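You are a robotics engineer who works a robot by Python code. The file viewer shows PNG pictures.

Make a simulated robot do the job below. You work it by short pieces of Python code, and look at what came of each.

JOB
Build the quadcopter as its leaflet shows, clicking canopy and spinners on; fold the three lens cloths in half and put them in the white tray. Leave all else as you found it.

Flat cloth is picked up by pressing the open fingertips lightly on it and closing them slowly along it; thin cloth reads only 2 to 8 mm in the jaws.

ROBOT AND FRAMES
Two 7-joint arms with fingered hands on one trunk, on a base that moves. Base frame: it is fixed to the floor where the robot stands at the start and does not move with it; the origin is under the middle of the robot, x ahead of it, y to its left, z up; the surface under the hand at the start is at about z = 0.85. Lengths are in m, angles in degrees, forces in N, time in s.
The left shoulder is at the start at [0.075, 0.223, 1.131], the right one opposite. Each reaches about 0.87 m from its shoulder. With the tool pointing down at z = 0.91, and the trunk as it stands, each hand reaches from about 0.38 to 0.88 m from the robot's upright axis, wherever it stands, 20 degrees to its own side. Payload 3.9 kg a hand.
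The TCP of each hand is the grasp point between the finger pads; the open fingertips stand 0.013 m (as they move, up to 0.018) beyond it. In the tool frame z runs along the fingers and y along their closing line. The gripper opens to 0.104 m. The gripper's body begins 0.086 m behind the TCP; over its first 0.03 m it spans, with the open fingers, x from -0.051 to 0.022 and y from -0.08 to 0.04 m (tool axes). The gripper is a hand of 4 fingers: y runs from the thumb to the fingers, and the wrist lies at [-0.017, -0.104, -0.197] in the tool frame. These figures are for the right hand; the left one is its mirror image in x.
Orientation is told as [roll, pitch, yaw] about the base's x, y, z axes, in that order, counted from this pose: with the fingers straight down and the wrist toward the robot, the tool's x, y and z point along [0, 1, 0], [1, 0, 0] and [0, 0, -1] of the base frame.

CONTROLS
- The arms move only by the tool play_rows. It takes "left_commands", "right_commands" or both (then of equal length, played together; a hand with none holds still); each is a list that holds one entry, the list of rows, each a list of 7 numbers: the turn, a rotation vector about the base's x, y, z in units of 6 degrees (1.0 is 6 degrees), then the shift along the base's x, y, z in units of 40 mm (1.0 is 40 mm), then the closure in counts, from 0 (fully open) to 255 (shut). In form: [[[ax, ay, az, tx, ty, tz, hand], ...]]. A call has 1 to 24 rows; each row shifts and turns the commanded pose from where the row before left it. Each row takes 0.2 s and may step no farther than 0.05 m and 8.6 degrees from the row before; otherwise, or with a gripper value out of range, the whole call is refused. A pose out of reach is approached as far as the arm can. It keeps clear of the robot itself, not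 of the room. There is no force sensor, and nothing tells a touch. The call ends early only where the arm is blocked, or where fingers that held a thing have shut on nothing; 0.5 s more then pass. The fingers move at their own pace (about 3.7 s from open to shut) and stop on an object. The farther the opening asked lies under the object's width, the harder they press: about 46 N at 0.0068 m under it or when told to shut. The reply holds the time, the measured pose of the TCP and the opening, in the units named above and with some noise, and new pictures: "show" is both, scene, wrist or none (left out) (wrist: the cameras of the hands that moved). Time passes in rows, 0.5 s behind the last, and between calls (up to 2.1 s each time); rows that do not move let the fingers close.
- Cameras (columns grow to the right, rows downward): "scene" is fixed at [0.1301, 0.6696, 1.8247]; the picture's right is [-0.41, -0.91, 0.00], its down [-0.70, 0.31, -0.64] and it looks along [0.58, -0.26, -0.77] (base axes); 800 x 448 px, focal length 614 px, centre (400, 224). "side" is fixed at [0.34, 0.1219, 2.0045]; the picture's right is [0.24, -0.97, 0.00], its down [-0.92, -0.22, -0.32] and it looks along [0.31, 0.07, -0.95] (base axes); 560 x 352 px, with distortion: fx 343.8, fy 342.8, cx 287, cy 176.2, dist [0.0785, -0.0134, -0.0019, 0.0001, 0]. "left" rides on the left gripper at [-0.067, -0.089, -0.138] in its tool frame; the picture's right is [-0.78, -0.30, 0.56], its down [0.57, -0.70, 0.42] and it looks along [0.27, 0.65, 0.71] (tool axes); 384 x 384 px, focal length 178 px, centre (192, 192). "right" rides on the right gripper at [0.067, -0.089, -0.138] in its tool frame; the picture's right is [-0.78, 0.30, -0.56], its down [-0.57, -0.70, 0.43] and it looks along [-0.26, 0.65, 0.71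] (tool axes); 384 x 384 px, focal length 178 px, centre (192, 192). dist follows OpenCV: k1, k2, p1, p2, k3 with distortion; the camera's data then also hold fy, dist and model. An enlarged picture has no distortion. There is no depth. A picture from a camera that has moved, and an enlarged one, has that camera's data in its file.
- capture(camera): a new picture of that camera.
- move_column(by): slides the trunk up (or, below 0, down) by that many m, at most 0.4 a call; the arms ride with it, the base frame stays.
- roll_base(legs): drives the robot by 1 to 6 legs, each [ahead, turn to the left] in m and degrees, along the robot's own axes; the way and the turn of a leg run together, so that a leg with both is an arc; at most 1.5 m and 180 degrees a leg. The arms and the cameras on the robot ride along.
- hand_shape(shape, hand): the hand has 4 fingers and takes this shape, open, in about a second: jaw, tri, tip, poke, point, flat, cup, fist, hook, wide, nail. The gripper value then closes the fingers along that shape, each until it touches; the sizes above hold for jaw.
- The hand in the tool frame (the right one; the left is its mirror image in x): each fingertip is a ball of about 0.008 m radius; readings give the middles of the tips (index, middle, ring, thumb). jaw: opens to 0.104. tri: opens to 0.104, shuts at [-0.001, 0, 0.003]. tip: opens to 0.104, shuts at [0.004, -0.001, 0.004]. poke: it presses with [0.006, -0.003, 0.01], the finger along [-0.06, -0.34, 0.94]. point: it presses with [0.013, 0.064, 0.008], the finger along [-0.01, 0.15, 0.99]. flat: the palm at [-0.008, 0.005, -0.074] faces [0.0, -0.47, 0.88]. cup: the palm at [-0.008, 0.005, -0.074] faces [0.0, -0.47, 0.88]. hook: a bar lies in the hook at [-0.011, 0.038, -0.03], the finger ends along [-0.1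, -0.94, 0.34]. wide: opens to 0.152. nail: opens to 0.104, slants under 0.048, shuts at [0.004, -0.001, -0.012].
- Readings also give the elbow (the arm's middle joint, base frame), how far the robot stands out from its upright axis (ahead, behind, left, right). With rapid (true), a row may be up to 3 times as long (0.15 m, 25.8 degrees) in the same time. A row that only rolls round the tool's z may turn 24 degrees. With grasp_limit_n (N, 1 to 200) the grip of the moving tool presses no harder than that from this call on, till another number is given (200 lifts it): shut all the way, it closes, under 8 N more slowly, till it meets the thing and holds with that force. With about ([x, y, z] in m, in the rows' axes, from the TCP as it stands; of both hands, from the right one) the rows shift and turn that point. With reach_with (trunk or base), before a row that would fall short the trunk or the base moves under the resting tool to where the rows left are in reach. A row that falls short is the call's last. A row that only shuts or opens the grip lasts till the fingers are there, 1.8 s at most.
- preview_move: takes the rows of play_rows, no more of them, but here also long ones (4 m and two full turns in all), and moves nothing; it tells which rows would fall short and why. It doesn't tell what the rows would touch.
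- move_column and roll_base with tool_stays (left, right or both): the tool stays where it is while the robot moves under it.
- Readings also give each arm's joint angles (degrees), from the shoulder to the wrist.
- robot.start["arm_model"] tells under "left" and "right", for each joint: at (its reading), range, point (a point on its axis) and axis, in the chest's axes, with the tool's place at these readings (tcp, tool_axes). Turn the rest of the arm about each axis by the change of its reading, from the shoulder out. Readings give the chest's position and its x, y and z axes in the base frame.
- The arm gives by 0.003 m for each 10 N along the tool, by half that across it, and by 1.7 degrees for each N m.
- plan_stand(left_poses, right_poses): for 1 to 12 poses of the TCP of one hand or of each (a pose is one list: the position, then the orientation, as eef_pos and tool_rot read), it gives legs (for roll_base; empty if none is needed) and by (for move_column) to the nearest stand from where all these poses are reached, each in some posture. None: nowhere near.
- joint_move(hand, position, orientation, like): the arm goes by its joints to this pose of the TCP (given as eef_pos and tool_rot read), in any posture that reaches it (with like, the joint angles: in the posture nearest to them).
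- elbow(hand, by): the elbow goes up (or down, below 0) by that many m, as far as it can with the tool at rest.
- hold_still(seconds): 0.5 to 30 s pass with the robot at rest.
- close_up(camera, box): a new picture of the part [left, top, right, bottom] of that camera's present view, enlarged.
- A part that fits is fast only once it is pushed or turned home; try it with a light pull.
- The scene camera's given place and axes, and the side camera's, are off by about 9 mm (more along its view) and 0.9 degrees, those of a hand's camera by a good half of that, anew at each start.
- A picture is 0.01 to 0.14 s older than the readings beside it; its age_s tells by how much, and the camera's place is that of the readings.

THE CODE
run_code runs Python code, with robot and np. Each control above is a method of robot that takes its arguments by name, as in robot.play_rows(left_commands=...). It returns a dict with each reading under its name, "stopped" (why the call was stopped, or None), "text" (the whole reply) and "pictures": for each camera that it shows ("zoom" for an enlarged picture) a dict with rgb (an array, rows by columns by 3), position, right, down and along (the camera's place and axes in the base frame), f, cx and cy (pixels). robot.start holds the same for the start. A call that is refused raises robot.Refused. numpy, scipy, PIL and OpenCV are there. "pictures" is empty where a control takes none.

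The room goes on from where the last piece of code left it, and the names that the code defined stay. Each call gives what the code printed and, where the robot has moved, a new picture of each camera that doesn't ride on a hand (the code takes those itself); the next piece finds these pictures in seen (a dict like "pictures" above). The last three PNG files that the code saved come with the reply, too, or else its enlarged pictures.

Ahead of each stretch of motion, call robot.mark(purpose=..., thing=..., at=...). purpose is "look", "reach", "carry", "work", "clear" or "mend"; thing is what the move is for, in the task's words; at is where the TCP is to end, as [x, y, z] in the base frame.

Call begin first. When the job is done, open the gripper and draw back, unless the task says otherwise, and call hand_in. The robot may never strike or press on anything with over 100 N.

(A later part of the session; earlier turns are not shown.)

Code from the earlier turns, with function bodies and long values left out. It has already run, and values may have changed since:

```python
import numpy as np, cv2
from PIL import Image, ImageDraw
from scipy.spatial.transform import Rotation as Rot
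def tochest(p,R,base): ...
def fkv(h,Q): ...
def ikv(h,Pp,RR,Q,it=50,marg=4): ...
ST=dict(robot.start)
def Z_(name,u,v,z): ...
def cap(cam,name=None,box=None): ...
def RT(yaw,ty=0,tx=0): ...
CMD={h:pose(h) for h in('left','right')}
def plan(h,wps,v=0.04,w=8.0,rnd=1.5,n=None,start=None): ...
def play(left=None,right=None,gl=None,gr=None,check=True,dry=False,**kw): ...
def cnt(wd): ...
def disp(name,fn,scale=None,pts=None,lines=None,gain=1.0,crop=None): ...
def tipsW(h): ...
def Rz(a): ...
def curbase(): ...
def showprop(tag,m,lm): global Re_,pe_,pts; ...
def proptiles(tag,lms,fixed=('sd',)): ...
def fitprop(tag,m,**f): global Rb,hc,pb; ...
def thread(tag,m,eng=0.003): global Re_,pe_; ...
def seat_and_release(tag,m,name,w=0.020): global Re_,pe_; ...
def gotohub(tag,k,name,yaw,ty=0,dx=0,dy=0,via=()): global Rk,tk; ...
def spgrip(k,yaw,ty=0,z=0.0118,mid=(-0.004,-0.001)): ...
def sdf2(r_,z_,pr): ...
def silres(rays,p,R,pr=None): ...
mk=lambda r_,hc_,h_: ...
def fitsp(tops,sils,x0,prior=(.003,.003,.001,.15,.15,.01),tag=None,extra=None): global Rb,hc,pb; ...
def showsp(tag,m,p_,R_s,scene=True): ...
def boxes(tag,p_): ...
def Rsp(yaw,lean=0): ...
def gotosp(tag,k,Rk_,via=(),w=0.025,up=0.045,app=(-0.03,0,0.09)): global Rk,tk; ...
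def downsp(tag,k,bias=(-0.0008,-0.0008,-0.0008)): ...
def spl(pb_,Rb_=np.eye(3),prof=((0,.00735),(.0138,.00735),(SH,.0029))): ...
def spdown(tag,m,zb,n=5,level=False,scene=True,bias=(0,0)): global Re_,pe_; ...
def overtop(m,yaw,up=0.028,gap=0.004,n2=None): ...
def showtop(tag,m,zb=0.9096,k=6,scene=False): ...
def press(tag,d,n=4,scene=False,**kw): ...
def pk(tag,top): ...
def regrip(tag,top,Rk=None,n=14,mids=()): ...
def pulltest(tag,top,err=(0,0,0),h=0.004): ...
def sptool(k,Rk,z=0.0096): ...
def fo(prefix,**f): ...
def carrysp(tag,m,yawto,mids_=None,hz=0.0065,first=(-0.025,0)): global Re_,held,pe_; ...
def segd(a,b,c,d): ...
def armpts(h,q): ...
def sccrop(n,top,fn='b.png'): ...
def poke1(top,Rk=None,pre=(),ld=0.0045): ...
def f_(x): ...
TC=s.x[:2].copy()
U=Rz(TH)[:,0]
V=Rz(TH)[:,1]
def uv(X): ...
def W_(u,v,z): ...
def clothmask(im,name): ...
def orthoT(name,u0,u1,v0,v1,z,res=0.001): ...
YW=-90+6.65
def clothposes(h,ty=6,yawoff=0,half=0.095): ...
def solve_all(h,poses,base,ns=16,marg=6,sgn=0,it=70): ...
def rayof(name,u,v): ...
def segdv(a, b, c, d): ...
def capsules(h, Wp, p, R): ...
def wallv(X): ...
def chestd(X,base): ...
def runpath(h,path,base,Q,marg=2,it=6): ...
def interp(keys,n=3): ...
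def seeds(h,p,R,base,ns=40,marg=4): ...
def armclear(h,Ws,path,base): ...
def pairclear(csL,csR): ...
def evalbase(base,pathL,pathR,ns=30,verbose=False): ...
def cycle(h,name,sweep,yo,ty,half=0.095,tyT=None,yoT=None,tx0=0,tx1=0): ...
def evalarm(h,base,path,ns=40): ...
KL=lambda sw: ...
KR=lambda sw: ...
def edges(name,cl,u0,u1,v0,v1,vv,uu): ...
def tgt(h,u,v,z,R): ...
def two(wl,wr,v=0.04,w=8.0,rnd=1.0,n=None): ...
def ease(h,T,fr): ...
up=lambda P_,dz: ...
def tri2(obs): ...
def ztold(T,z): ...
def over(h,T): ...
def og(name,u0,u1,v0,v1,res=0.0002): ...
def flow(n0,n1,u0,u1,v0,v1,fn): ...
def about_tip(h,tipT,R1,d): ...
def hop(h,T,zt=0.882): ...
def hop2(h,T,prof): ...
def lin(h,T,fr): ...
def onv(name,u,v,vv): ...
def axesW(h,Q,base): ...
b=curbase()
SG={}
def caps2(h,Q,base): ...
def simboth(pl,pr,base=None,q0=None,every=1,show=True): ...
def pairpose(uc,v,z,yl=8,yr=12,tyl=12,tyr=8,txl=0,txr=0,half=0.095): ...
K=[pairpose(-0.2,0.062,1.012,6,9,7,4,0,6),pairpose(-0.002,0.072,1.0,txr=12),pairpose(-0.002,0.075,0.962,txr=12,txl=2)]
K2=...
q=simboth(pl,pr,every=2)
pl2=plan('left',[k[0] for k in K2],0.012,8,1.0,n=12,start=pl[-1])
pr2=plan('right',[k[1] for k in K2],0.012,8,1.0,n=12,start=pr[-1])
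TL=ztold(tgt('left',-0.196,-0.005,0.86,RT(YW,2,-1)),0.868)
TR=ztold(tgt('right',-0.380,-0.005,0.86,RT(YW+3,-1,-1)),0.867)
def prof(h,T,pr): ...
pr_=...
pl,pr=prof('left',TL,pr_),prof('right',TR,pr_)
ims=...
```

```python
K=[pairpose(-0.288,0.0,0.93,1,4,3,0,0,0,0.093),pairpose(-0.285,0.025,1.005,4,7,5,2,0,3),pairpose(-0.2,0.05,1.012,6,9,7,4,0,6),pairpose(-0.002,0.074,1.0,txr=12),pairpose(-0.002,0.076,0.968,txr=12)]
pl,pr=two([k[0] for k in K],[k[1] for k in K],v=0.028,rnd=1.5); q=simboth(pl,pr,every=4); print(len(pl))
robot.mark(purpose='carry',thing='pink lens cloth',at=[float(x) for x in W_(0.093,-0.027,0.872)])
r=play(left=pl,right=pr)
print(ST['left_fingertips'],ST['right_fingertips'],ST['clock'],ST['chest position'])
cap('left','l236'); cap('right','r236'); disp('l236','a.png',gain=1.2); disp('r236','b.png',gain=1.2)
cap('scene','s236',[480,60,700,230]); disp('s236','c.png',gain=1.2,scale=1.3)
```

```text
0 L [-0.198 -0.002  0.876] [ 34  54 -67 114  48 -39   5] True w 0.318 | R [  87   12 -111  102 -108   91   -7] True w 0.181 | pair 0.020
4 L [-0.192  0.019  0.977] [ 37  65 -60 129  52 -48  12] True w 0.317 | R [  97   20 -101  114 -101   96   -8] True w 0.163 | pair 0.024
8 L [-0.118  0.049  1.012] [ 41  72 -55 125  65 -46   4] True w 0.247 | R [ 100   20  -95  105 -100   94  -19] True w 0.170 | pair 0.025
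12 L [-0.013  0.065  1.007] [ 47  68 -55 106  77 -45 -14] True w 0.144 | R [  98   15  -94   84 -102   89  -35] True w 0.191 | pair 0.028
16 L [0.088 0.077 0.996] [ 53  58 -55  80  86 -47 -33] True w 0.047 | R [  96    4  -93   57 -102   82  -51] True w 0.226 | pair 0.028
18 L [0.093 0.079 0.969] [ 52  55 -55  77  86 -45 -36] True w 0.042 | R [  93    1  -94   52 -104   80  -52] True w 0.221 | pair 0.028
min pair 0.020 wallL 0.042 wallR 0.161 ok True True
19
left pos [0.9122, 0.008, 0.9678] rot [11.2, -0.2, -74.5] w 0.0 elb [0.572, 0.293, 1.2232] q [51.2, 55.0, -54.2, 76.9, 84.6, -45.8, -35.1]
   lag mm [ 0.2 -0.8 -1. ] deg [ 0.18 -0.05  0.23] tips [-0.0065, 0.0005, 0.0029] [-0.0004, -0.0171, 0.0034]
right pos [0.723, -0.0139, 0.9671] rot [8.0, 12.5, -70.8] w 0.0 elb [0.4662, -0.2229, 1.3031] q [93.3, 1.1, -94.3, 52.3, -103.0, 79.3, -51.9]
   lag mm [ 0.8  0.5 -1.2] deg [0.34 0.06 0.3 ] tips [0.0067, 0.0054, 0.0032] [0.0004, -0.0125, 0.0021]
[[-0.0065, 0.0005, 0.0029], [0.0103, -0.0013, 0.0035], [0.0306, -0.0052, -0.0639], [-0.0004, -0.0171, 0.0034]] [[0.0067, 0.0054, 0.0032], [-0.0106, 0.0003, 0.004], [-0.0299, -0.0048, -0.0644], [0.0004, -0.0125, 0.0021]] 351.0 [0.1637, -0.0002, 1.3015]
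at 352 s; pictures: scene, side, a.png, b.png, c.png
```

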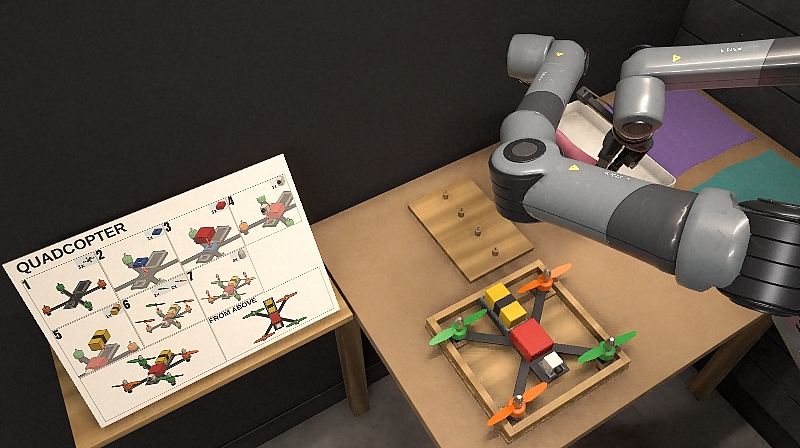

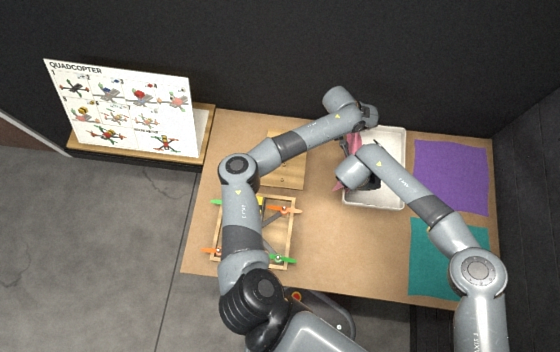

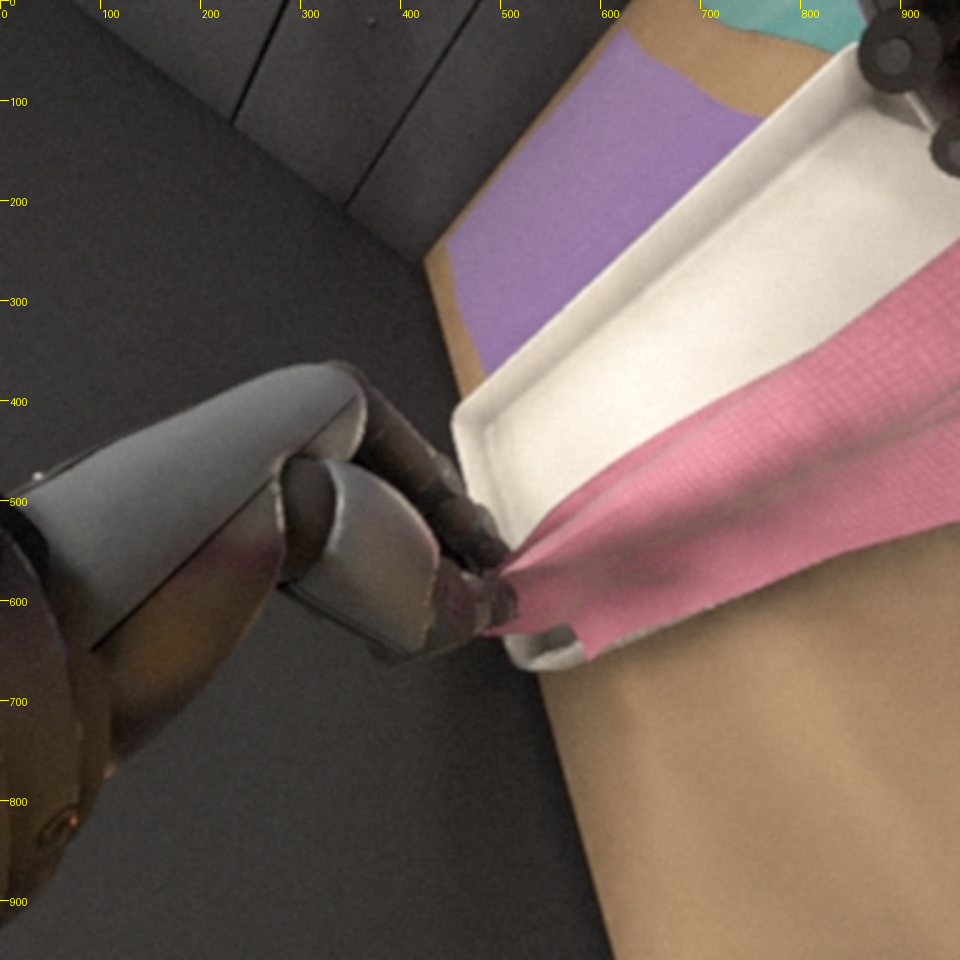

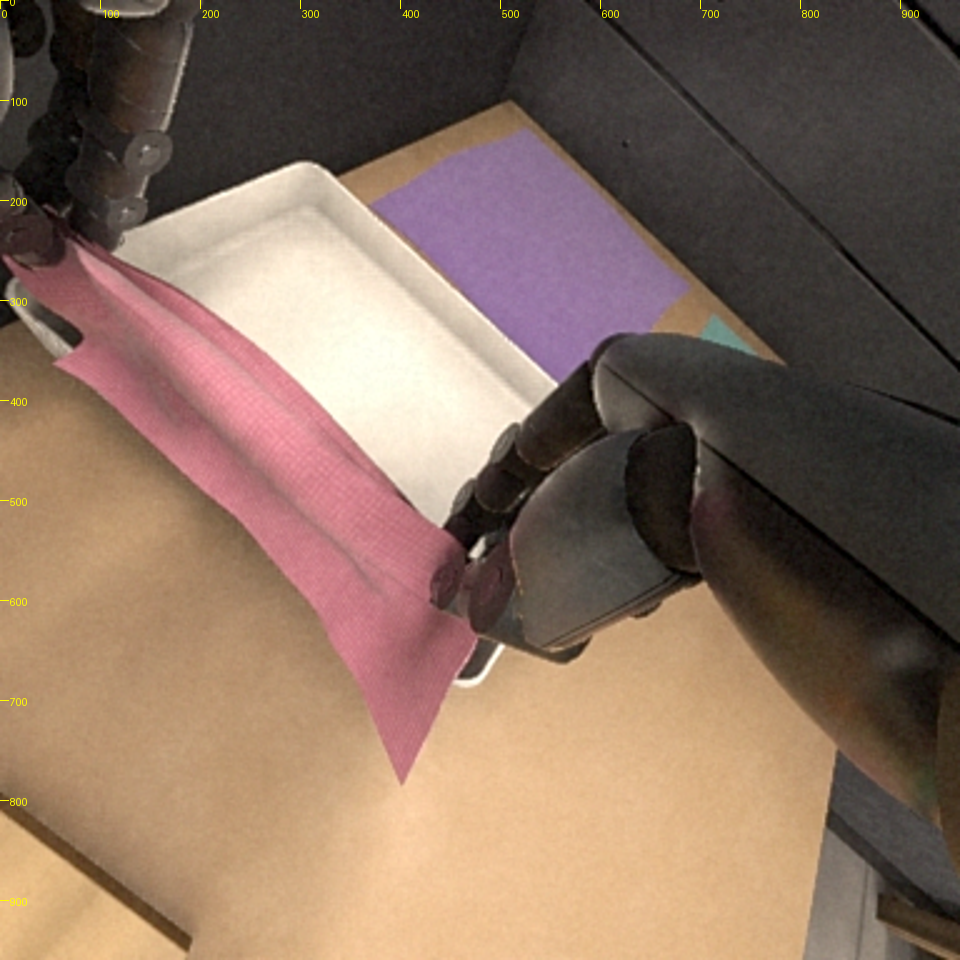

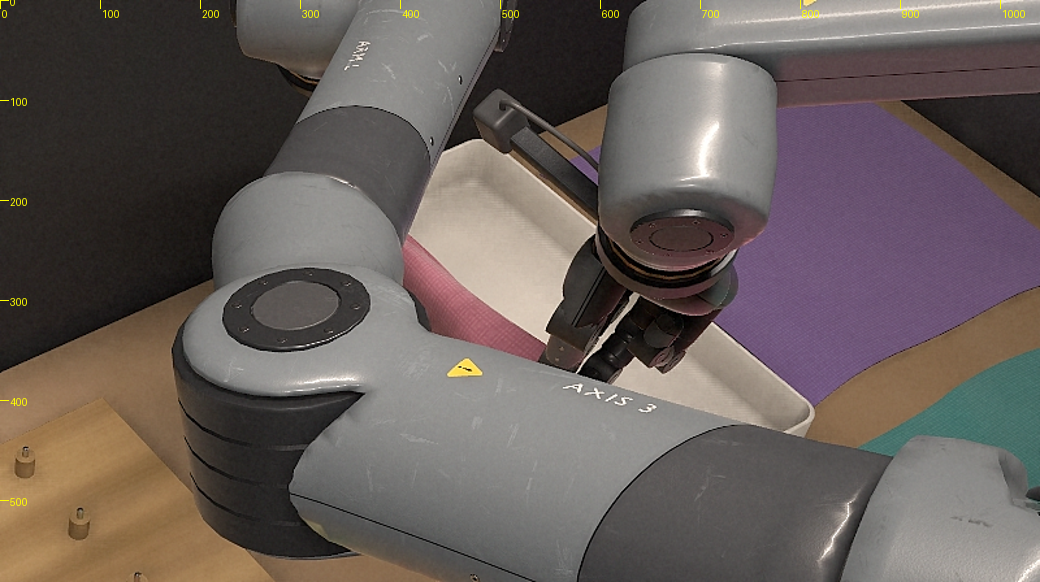

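```python
K2=[pairpose(-0.001,0.062,0.942,txr=11),pairpose(-0.001,0.025,0.925,txr=8,half=0.096),pairpose(-0.001,-0.012,0.895,txr=4,half=0.096),pairpose(-0.001,-0.032,0.876,txr=0,half=0.096)]
pl,pr=two([k[0] for k in K2],[k[1] for k in K2],v=0.011,rnd=1.5); q=simboth(pl,pr,every=4); print(len(pl))
r=play(left=pl,right=pr)
print(ST['left_fingertips'],ST['right_fingertips'],ST['clock'],ST['chest position'])
cap('left','l237'); cap('right','r237'); disp('l237','a.png',gain=1.2); disp('r237','b.png',gain=1.2)
cap('side','d237',[320,110,430,220]); disp('d237','c.png',gain=1.2,scale=2)
```

```text
0 L [0.093 0.078 0.966] [ 51  55 -54  76  85 -46 -36] True w 0.042 | R [  93    1  -95   52 -103   79  -52] True w 0.221 | pair 0.028
4 L [0.096 0.05  0.937] [ 52  48 -56  70  83 -43 -37] True w 0.040 | R [  91    1  -98   52 -106   77  -51] True w 0.222 | pair 0.029
8 L [0.096 0.014 0.915] [ 55  41 -58  61  82 -41 -38] True w 0.039 | R [  89    3 -101   53 -108   75  -51] True w 0.224 | pair 0.030
12 L [ 0.096 -0.019  0.887] [ 57  31 -59  48  83 -39 -43] True w 0.039 | R [  87    2 -105   50 -111   74  -50] True w 0.227 | pair 0.029
14 L [ 0.096 -0.028  0.878] [ 58  27 -58  43  85 -39 -46] True w 0.039 | R [  86    1 -106   49 -113   74  -49] True w 0.228 | pair 0.030
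min pair 0.028 wallL 0.039 wallR 0.221 ok True True
15
left pos [0.928, -0.0988, 0.8778] rot [11.7, -0.9, -74.5] w 0.0 elb [0.581, 0.1539, 1.1869] q [58.5, 27.3, -58.4, 42.7, 84.4, -38.5, -45.5]
   lag mm [ 0.1 -0.8 -0.1] deg [0.03 0.   0.13] tips [-0.0065, 0.0005, 0.0029] [-0.0004, -0.0171, 0.0034]
right pos [0.7357, -0.119, 0.8739] rot [8.0, 0.5, -70.8] w 0.0 elb [0.4611, -0.237, 1.261] q [85.7, 1.3, -106.4, 48.4, -112.5, 73.4, -49.7]
   lag mm [ 1.5  0.8 -1.9] deg [0.32 0.08 0.23] tips [0.0067, 0.0054, 0.0032] [0.0004, -0.0125, 0.0021]
[[-0.0065, 0.0005, 0.0029], [0.0103, -0.0013, 0.0035], [0.0306, -0.0052, -0.0639], [-0.0004, -0.0171, 0.0034]] [[0.0067, 0.0054, 0.0032], [-0.0106, 0.0003, 0.004], [-0.0299, -0.0048, -0.0644], [0.0004, -0.0125, 0.0021]] 355.0 [0.1636, -0.0001, 1.3014]
at 355 s; pictures: scene, side, a.png, b.png, c.png
```

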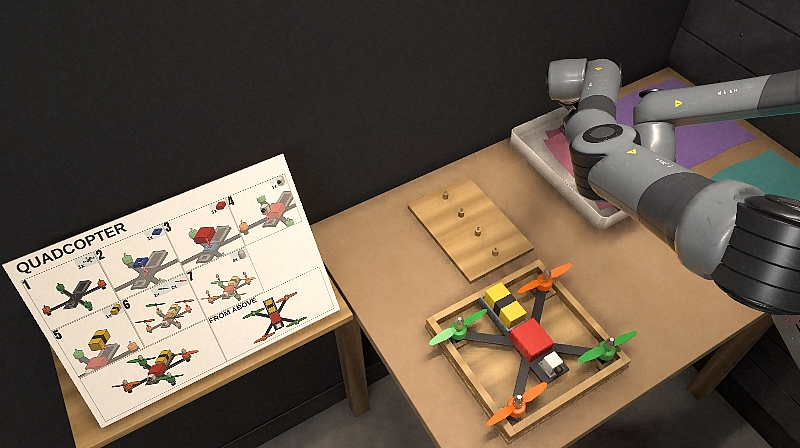

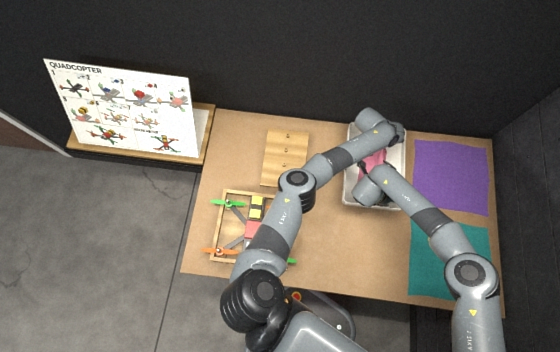

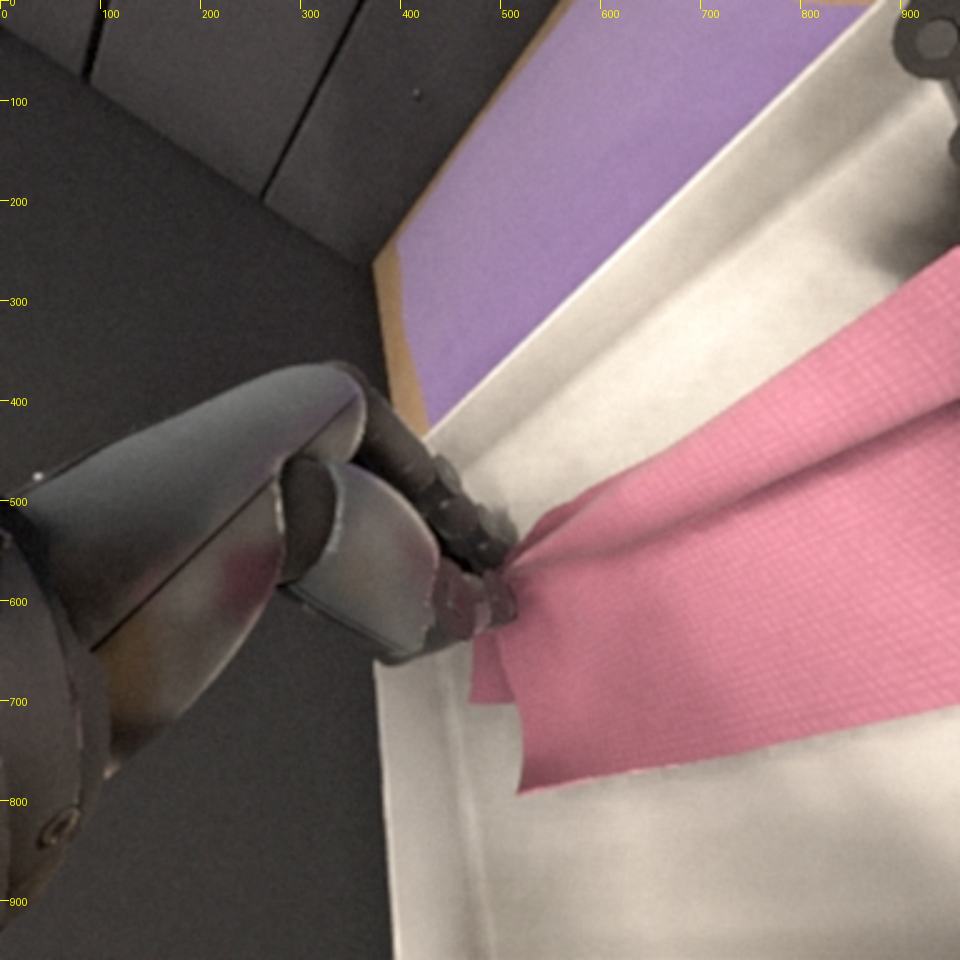

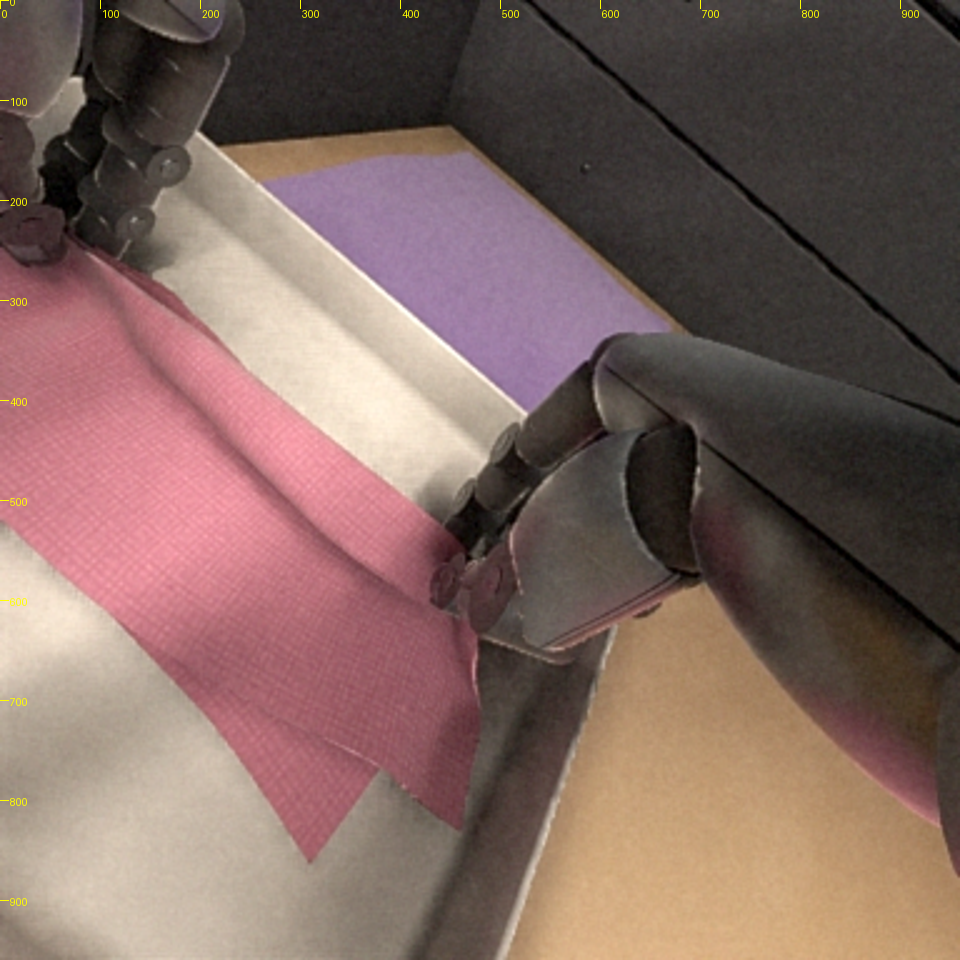

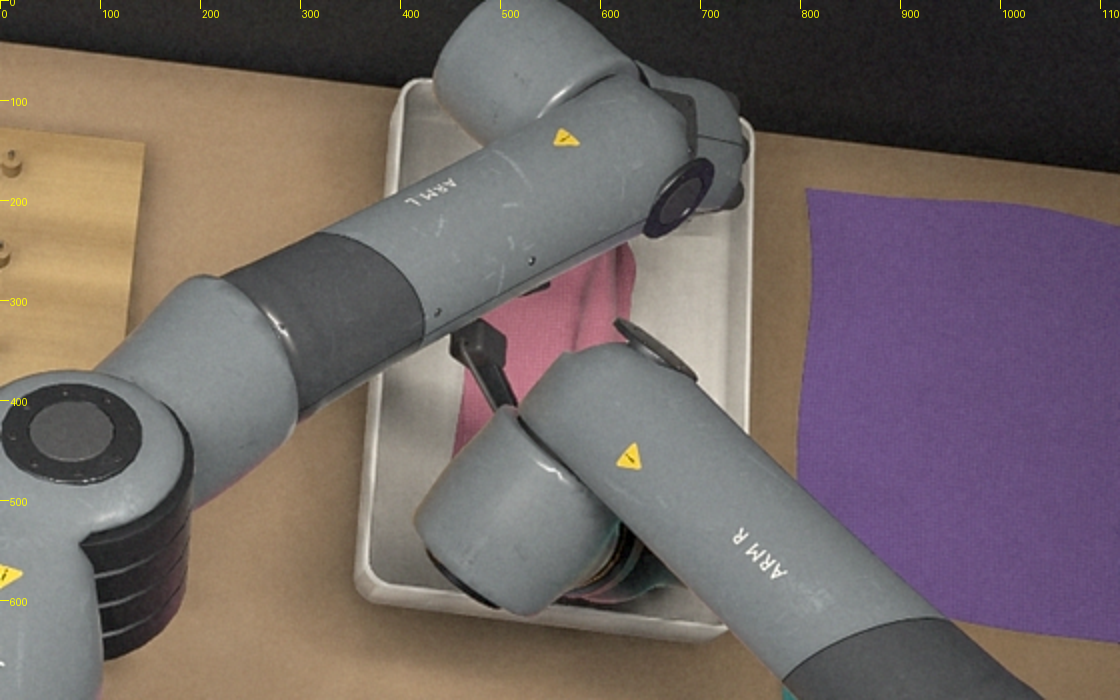

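```python
def trayview(names,fn,z=0.857,res=0.0006):
    ims=[]
    for n in names:
        im,us,vs=orthoT(n,-0.165,0.165,-0.115,0.115,z,res); im=Image.fromarray(im); d=ImageDraw.Draw(im)
        for v in np.arange(-0.1,0.101,0.02):
            x=(0.115-v)/res; d.line([x,0,x,6],fill=(255,255,0)); d.text((x-8,7),'%d'%round(v*100),fill=(255,255,0)); d.line([x,im.height-6,x,im.height],fill=(255,255,0))
        for u in np.arange(-0.14,0.141,0.02):
            y=(0.165-u)/res; d.line([0,y,6,y],fill=(255,255,0)); d.text((8,y-5),'%d'%round(u*100),fill=(255,255,0))
        ims.append(np.array(im))
    Image.fromarray(np.concatenate(ims,1)).save(fn)
trayview(['l237','r237','d237'],'a.png')
UV=lambda n,x,y,z=0.857:uv(Z_(n,x,y,z))[0].round(3)
print('far top',UV('l237',518,795,0.86),'far bottom',UV('l237',470,702,0.855),'near top',UV('r237',462,830,0.86),'near bottom',UV('r237',310,862,0.855))
for h in('left','right'): print(h,uv(tipsW(h)).round(3).tolist(),tipsW(h)[:,2].round(4))
```

```text
far top [0.113 0.042] far bottom [0.133 0.006] near top [-0.142  0.033] near bottom [-0.109  0.06 ]
left [[0.087, -0.035], [0.103, -0.031], [0.109, -0.026], [0.091, -0.017]] [0.873  0.876  0.9461 0.8739]
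right [[-0.088, -0.035], [-0.106, -0.034], [-0.135, -0.035], [-0.098, -0.019]] [0.8718 0.8686 0.9337 0.8721]
at 355 s; pictures: a.png
```

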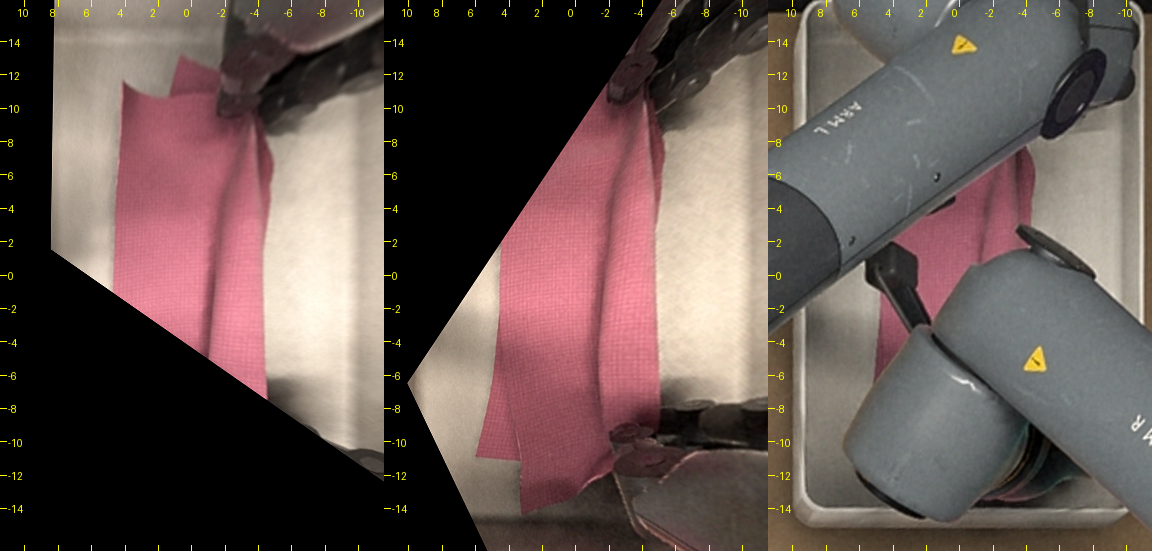

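```python
uc=-0.286
K=[pairpose(-0.002,-0.015,0.93,txr=2),pairpose(-0.01,0.0,1.0,txr=4),pairpose(-0.2,0.03,1.005,4,7,5,2,0,2),pairpose(uc,0.04,0.99,1,4,2,0,0,0),pairpose(uc,0.035,0.955,0,3,1,-1.5,0,0)]
pl,pr=two([k[0] for k in K],[k[1] for k in K],v=0.03,rnd=1.5); q=simboth(pl,pr,every=5); print(len(pl))
K2=[pairpose(uc,0.018,0.936,0,3,1,-1.5),pairpose(uc,-0.018,0.92,0,3,1,-1.5),pairpose(uc,-0.055,0.89,0,3,1,-1.5),pairpose(uc,-0.072,0.872,0,3,1,-1.5)]
pl2=plan('left',[k[0] for k in K2],0.013,8,1.0,n=12,start=pl[-1]); pr2=plan('right',[k[1] for k in K2],0.013,8,1.0,n=12,start=pr[-1]); simboth(pl2,pr2,q0=q,every=6)
robot.mark(purpose='mend',thing='pink lens cloth',at=[float(x) for x in pl2[-1][0]])
r=play(left=pl+pl2,right=pr+pr2)
cap('left','l238'); cap('right','r238'); cap('side','d238',[310,200,430,310])
def tabview(names,fn,u0=-0.45,u1=-0.13,v0=-0.14,v1=0.14,z=0.854,res=0.0006):
    ims=[]
    for n in names:
        im,us,vs=orthoT(n,u0,u1,v0,v1,z,res); im=Image.fromarray(np.clip(255*(im/255.)**(1/1.25),0,255).astype('uint8')); d=ImageDraw.Draw(im)
        for v in np.arange(np.ceil(v0*50)/50,v1,0.02):
            x=(v1-v)/res; d.line([x,0,x,6],fill=(255,255,0)); d.text((x-8,7),'%d'%round(v*100),fill=(255,255,0)); d.line([x,im.height-6,x,im.height],fill=(255,255,0))
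        for u in np.arange(np.ceil(u0*50)/50,u1,0.02):
            y=(u1-u)/res; d.line([0,y,6,y],fill=(255,255,0)); d.text((8,y-5),'%d'%round(u*100),fill=(255,255,0))
        ims.append(np.array(im))
    Image.fromarray(np.concatenate(ims,1)).save(fn)
tabview(['l238','r238','d238'],'c.png'); disp('l238','a.png',gain=1.2); disp('r238','b.png',gain=1.2)
```

```text
0 L [ 0.096 -0.026  0.887] [ 58  29 -59  46  84 -39 -43] True w 0.039 | R [  87    2 -106   50 -112   74  -49] True w 0.228 | pair 0.029
5 L [0.067 0.008 1.001] [ 56  51 -57  80  78 -47 -23] True w 0.068 | R [  99   13  -98   70 -104   84  -46] True w 0.198 | pair 0.027
10 L [-0.075  0.03   1.005] [ 45  66 -56 114  70 -46  -4] True w 0.203 | R [101  18 -98  97 -99  94 -25] True w 0.179 | pair 0.026
15 L [-0.188  0.041  0.965] [ 35  69 -59 128  60 -43   4] True w 0.309 | R [  97   13 -102  107  -97   97   -6] True w 0.195 | pair 0.029
16 L [-0.188  0.039  0.956] [ 35  68 -60 127  60 -43   3] True w 0.308 | R [  96   12 -103  106  -98   96   -7] True w 0.196 | pair 0.028
min pair 0.025 wallL 0.039 wallR 0.179 ok True True
17
0 L [-0.188  0.035  0.951] [ 35  67 -60 126  59 -43   4] True w 0.308 | R [  96   13 -103  106  -98   96   -7] True w 0.194 | pair 0.028
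6 L [-0.188 -0.026  0.91 ] [ 38  52 -65 114  52 -44   5] True w 0.307 | R [  93   20 -111  109 -105   89   -9] True w 0.156 | pair 0.028
11 L [-0.188 -0.068  0.873] [ 40  42 -68 103  49 -42   5] True w 0.304 | R [  90   23 -117  107 -110   84  -11] True w 0.137 | pair 0.028
min pair 0.028 wallL 0.304 wallR 0.137 ok True True
left pos [0.6501, -0.1713, 0.873] rot [0.9, -1.1, -82.5] w 0.0 elb [0.5411, 0.264, 1.1409] q [39.9, 42.3, -68.0, 103.0, 48.7, -41.8, 5.2]
   lag mm [-0.4 -1.4  0.4] deg [ 0.01 -0.12 -0.2 ] tips [-0.0065, 0.0005, 0.0029] [-0.0004, -0.0171, 0.0034]
right pos [0.4576, -0.1907, 0.8711] rot [-1.4, 0.2, -80.1] w 0.0 elb [0.4481, -0.3362, 1.3062] q [89.5, 22.4, -116.5, 106.9, -110.7, 84.6, -10.4]
   lag mm [ 0.1  1.3 -0.7] deg [-0.   -0.12 -0.05] tips [0.0067, 0.0054, 0.0032] [0.0022, -0.0125, 0.002]
at 362 s; pictures: scene, side, c.png, a.png, b.png
```

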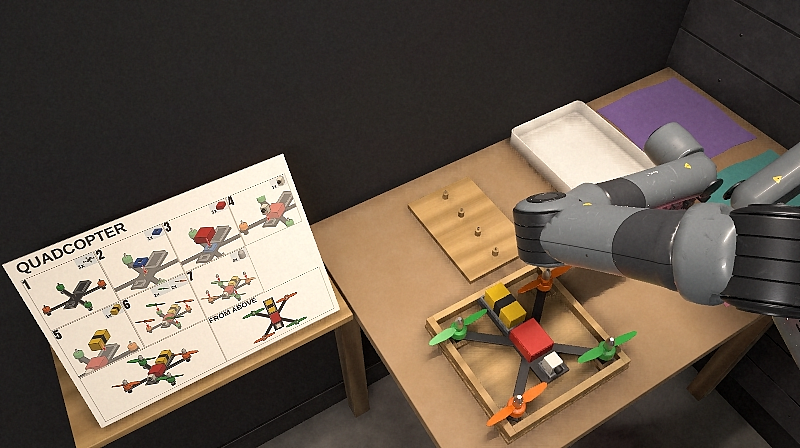

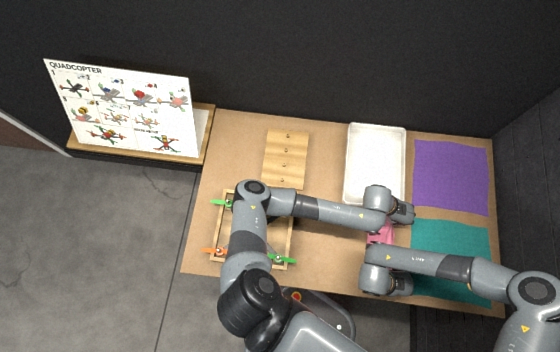

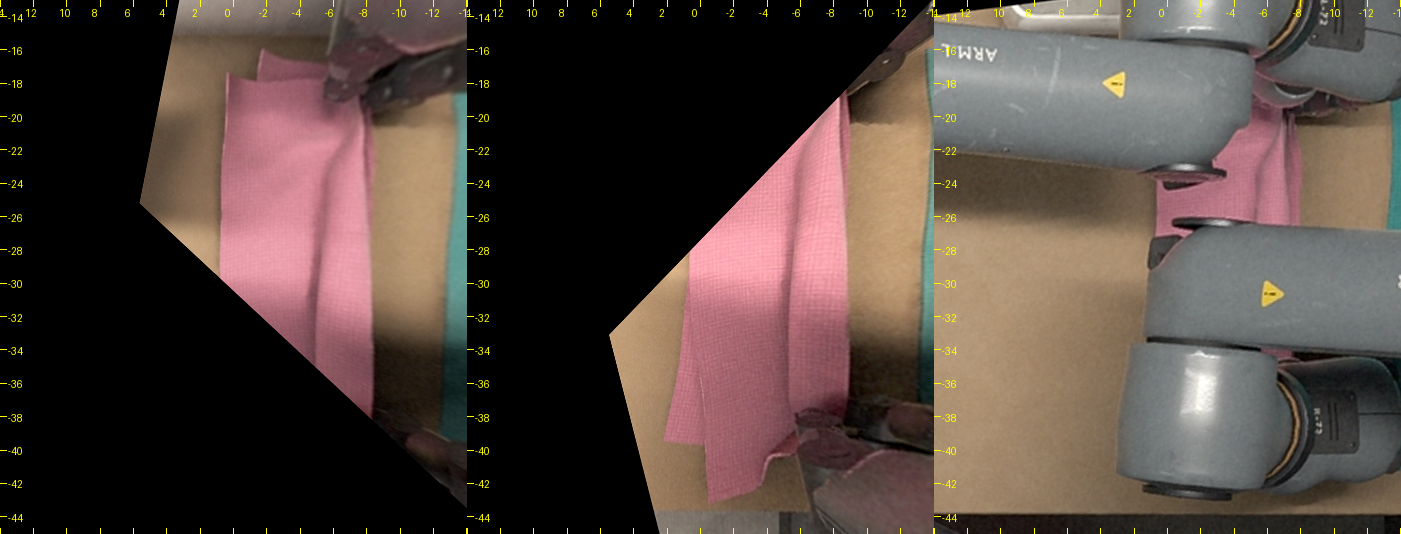

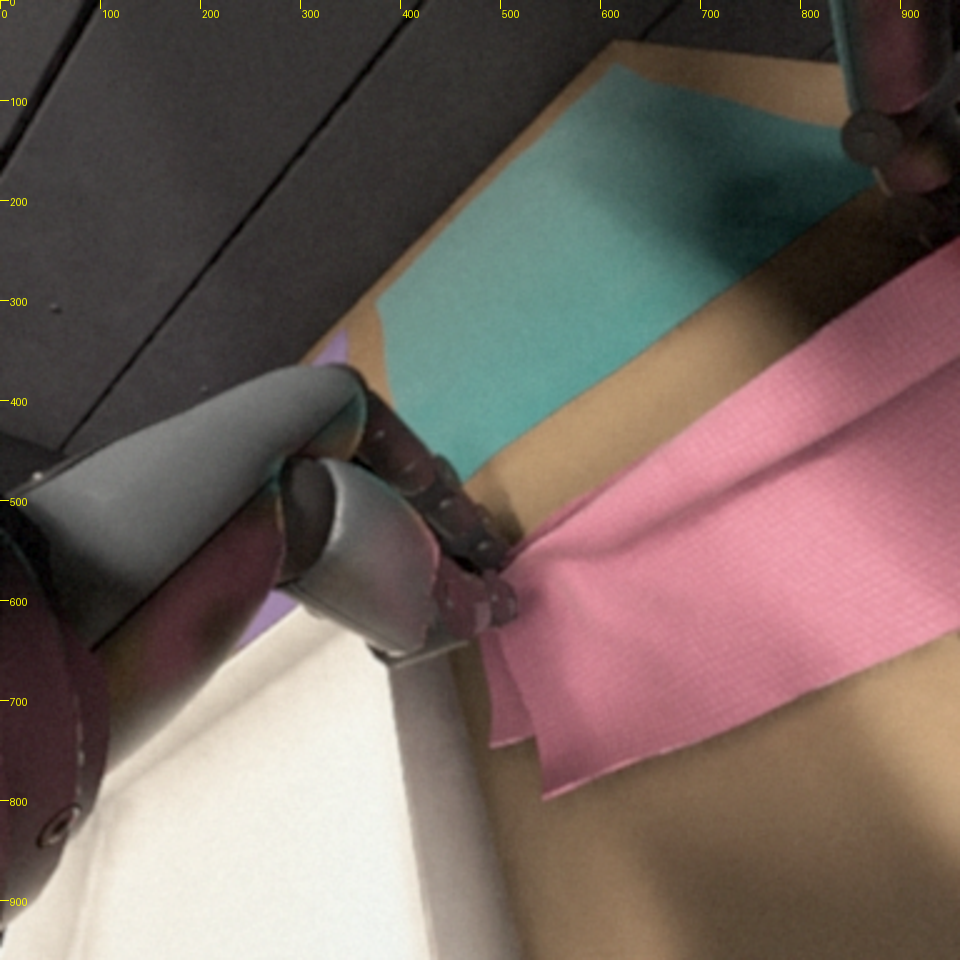

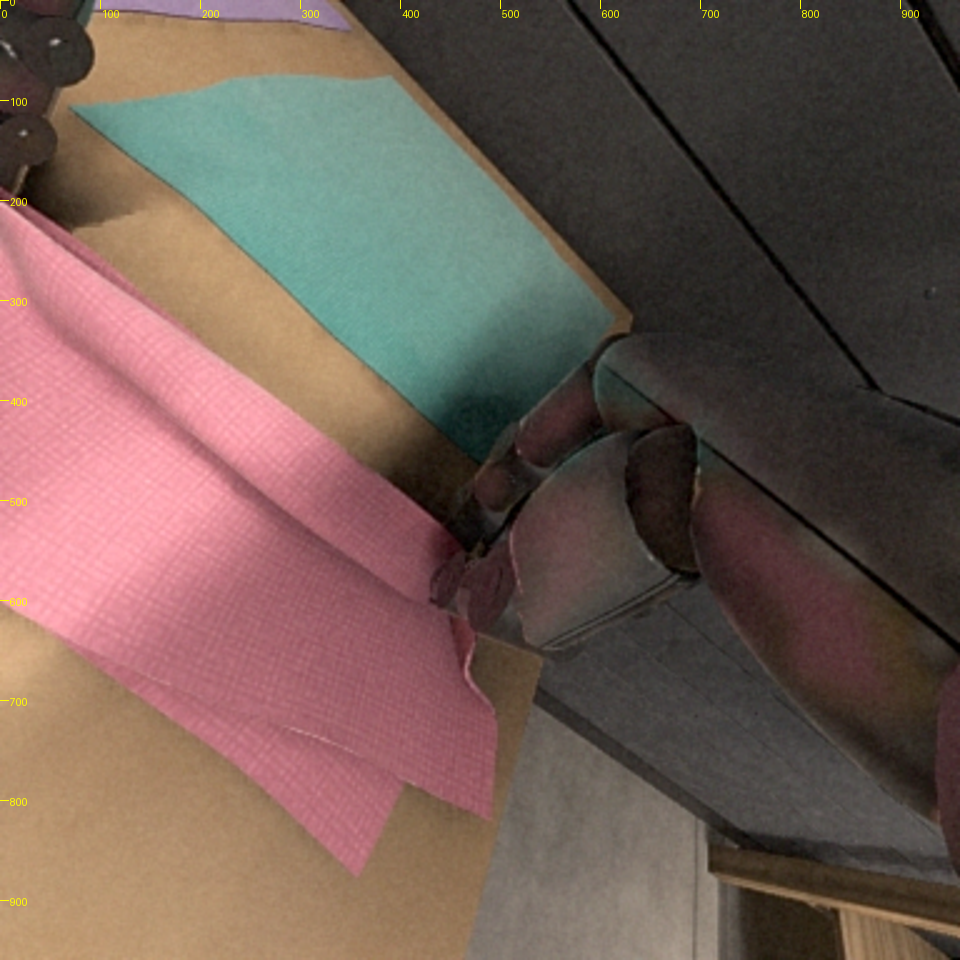

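```python
W0=0.034; THB=np.array([0,-0.0255,0.003])
def thumbpose(h,u,v,z,R):
    p,Rt=tgt(h,u,v,0.86,R); p[2]=z; return p-Rt@THB,Rt
RL_=RT(YW,1,-8); RR_=RT(YW+3,-1.5,-8)
TL=thumbpose('left',-0.200,-0.007,0.8598,RL_); TR=thumbpose('right',-0.411,-0.016,0.8582,RR_)
robot.mark(purpose='mend',thing='pink lens cloth',at=[float(x) for x in TL[0]+0.1*V])
g=cnt(W0)
pf=[(0,0.006),(0,0.006),(0,0.007),(0.03,0.011),(0.08,0.018),(0.2,0.027),(0.45,0.03),(0.75,0.026),(0.95,0.018),(1,0.009),(1,0.003),(1,0)]
pl,pr=hop2('left',TL,pf),hop2('right',TR,pf); simboth(pl,pr,show=False)
r=play(left=pl,right=pr,gl=g,gr=g,grasp_limit_n=25)
for h in('left','right'): print(h,uv(tipsW(h)).round(3).tolist(),tipsW(h)[:,2].round(4))
cap('left','l239'); cap('right','r239'); disp('l239','a.png',gain=1.2); disp('r239','b.png',gain=1.2); tabview(['l239','r239'],'c.png')
```

```text
min pair 0.028 wallL 0.304 wallR 0.136 ok True True
left pos [0.6339, -0.1322, 0.868] rot [0.2, -8.6, -82.7] w 0.0346 elb [0.5128, 0.3169, 1.142] q [31.2, 50.6, -65.8, 110.0, 47.7, -31.2, 1.8]
   lag mm [-0.6 -0.2  1.4] deg [-0.05 -0.13 -0.11] tips [-0.0092, 0.0255, 0.0039] [0.0004, -0.0264, 0.0029]
right pos [0.4261, -0.1641, 0.8666] rot [-1.3, -7.5, -80.0] w 0.0348 elb [0.459, -0.2852, 1.2781] q [87.2, 10.9, -116.9, 103.4, -108.6, 93.8, -2.5]
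   lag mm [0.4 2.4 1.9] deg [ 0.4  -0.21  0.14] tips [0.008, 0.0248, 0.004] [0.0001, -0.0257, 0.0016]
left [[-0.209, -0.058], [-0.189, -0.057], [-0.172, -0.017], [-0.2, -0.006]] [0.8666 0.8664 0.9204 0.8604]
right [[-0.399, -0.063], [-0.418, -0.065], [-0.439, -0.026], [-0.41, -0.013]] [0.8655 0.8665 0.9194 0.8613]
at 365 s; pictures: scene, side, a.png, b.png, c.png
```

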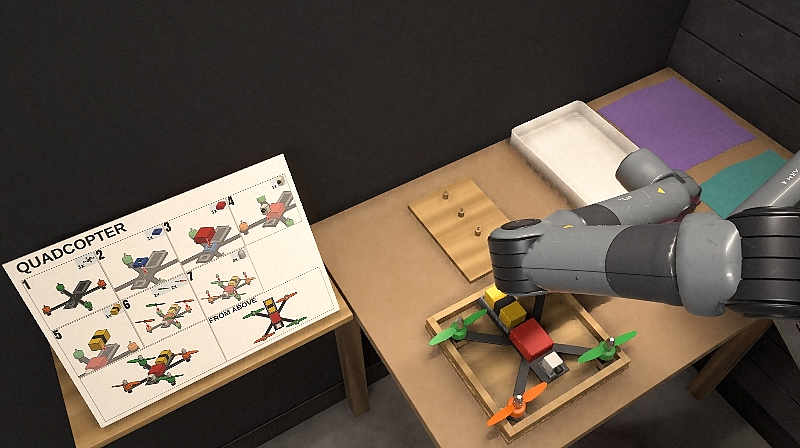

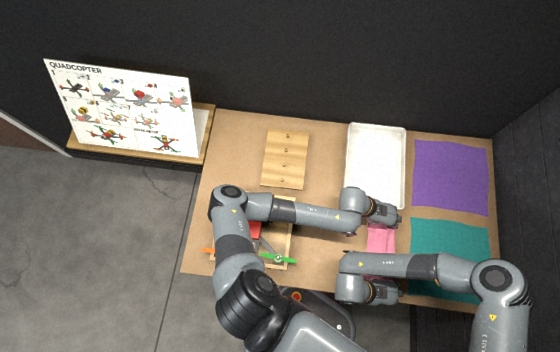

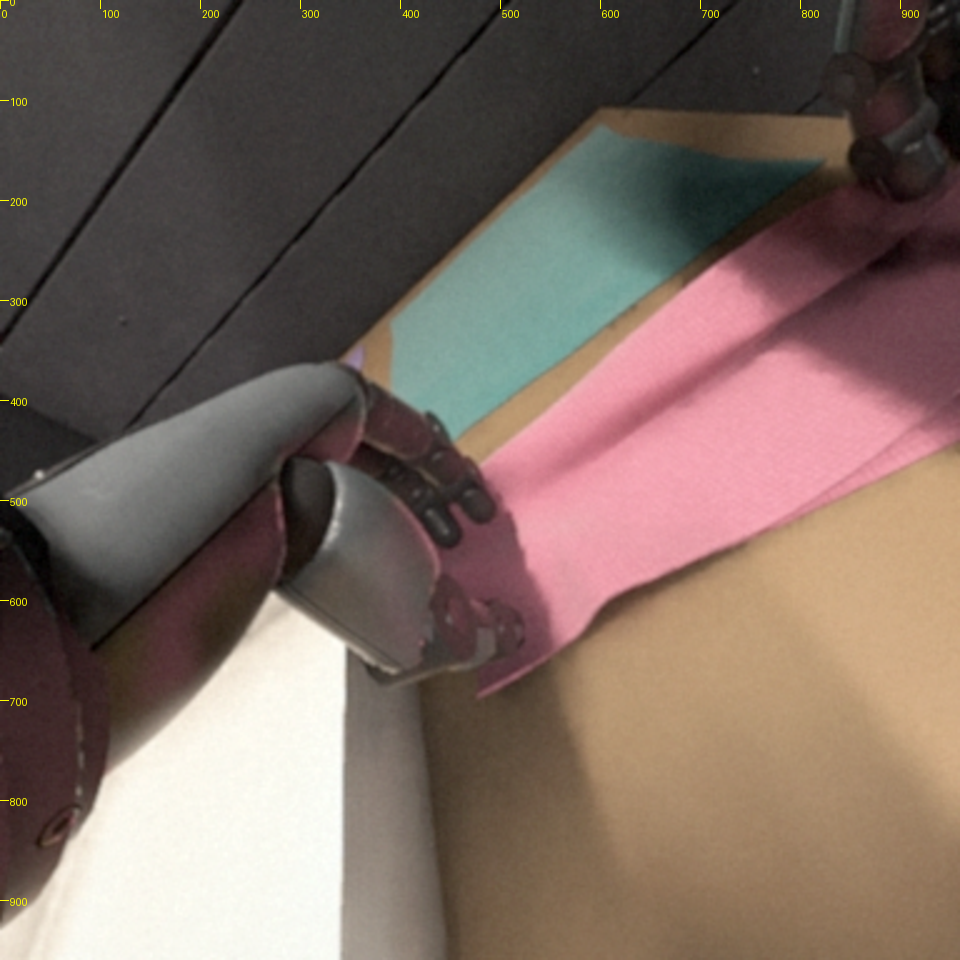

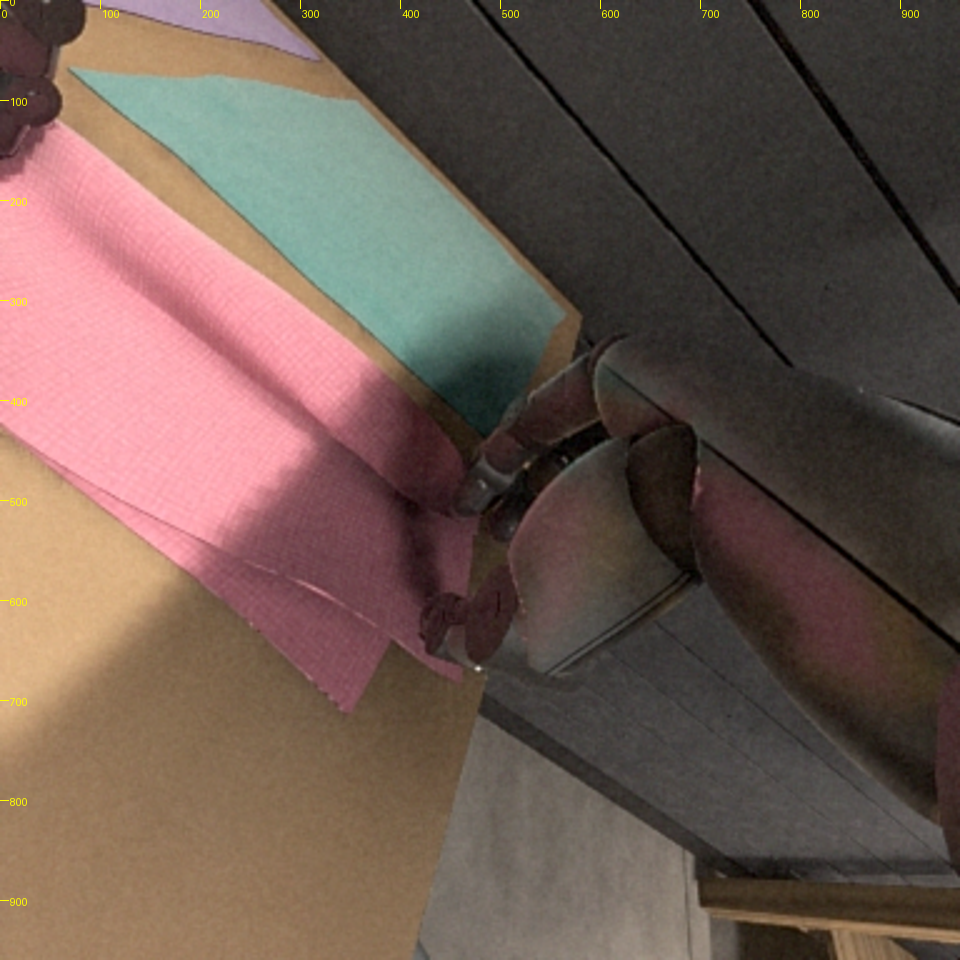

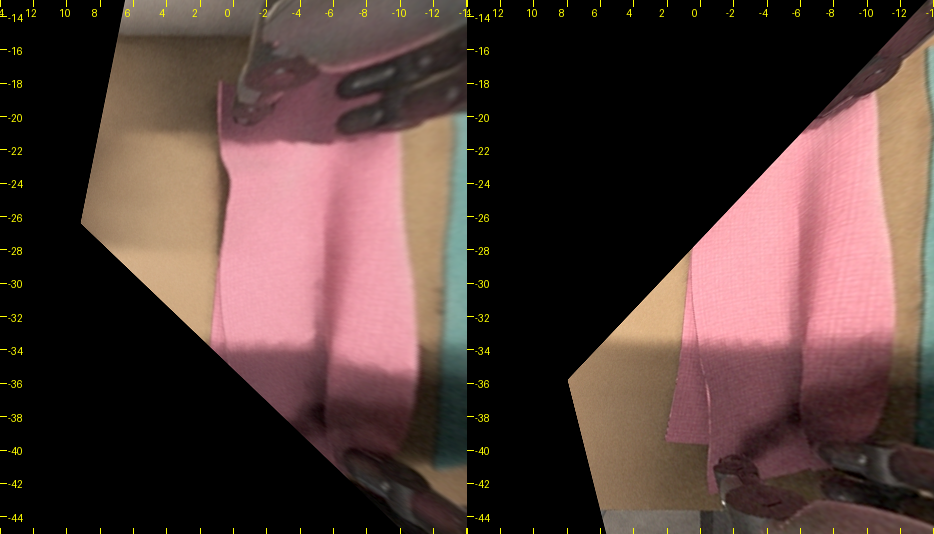

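```python
fr=[0.04,0.13,0.26,0.41,0.56,0.71,0.85,0.95,1.0]
dl=0.098*V+0.006*U-[0,0,0.0005]; dr=0.106*V+0.008*U
pl=[(CMD['left'][0]+s*dl,CMD['left'][1]) for s in fr]; pr=[(CMD['right'][0]+s*dr,CMD['right'][1]) for s in fr]
robot.mark(purpose='mend',thing='pink lens cloth',at=[float(x) for x in pl[-1][0]])
r=play(left=pl,right=pr)
for h in('left','right'): print(h,uv(tipsW(h)).round(3).tolist(),tipsW(h)[:,2].round(4))
cap('left','l240'); cap('right','r240'); disp('l240','a.png',gain=1.2); disp('r240','b.png',gain=1.2); tabview(['l240','r240'],'c.png')
```

```text
left pos [0.6287, -0.0374, 0.8687] rot [0.4, -8.5, -82.6] w 0.0348 elb [0.4911, 0.3849, 1.1959] q [26.3, 68.2, -66.0, 119.4, 56.3, -22.4, -5.7]
   lag mm [-0.4 -3.4  2.6] deg [ 0.07 -0.31  0.02] tips [-0.0092, 0.0255, 0.0039] [-0.0002, -0.0246, 0.0025]
right pos [0.4226, -0.063, 0.8673] rot [-1.3, -7.7, -80.0] w 0.0351 elb [0.451, -0.222, 1.2251] q [79.2, -3.2, -107.5, 89.3, -109.7, 105.5, -4.4]
   lag mm [ 1.3 -2.7  2.6] deg [ 0.21 -0.24  0.14] tips [0.008, 0.0248, 0.004] [-0.0001, -0.0253, 0.003]
left [[-0.203, 0.037], [-0.183, 0.038], [-0.165, 0.078], [-0.194, 0.087]] [0.8664 0.8663 0.9203 0.861 ]
right [[-0.391, 0.038], [-0.41, 0.036], [-0.43, 0.075], [-0.402, 0.087]] [0.8661 0.867  0.9198 0.8604]
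at 367 s; pictures: scene, side, a.png, b.png, c.png
```

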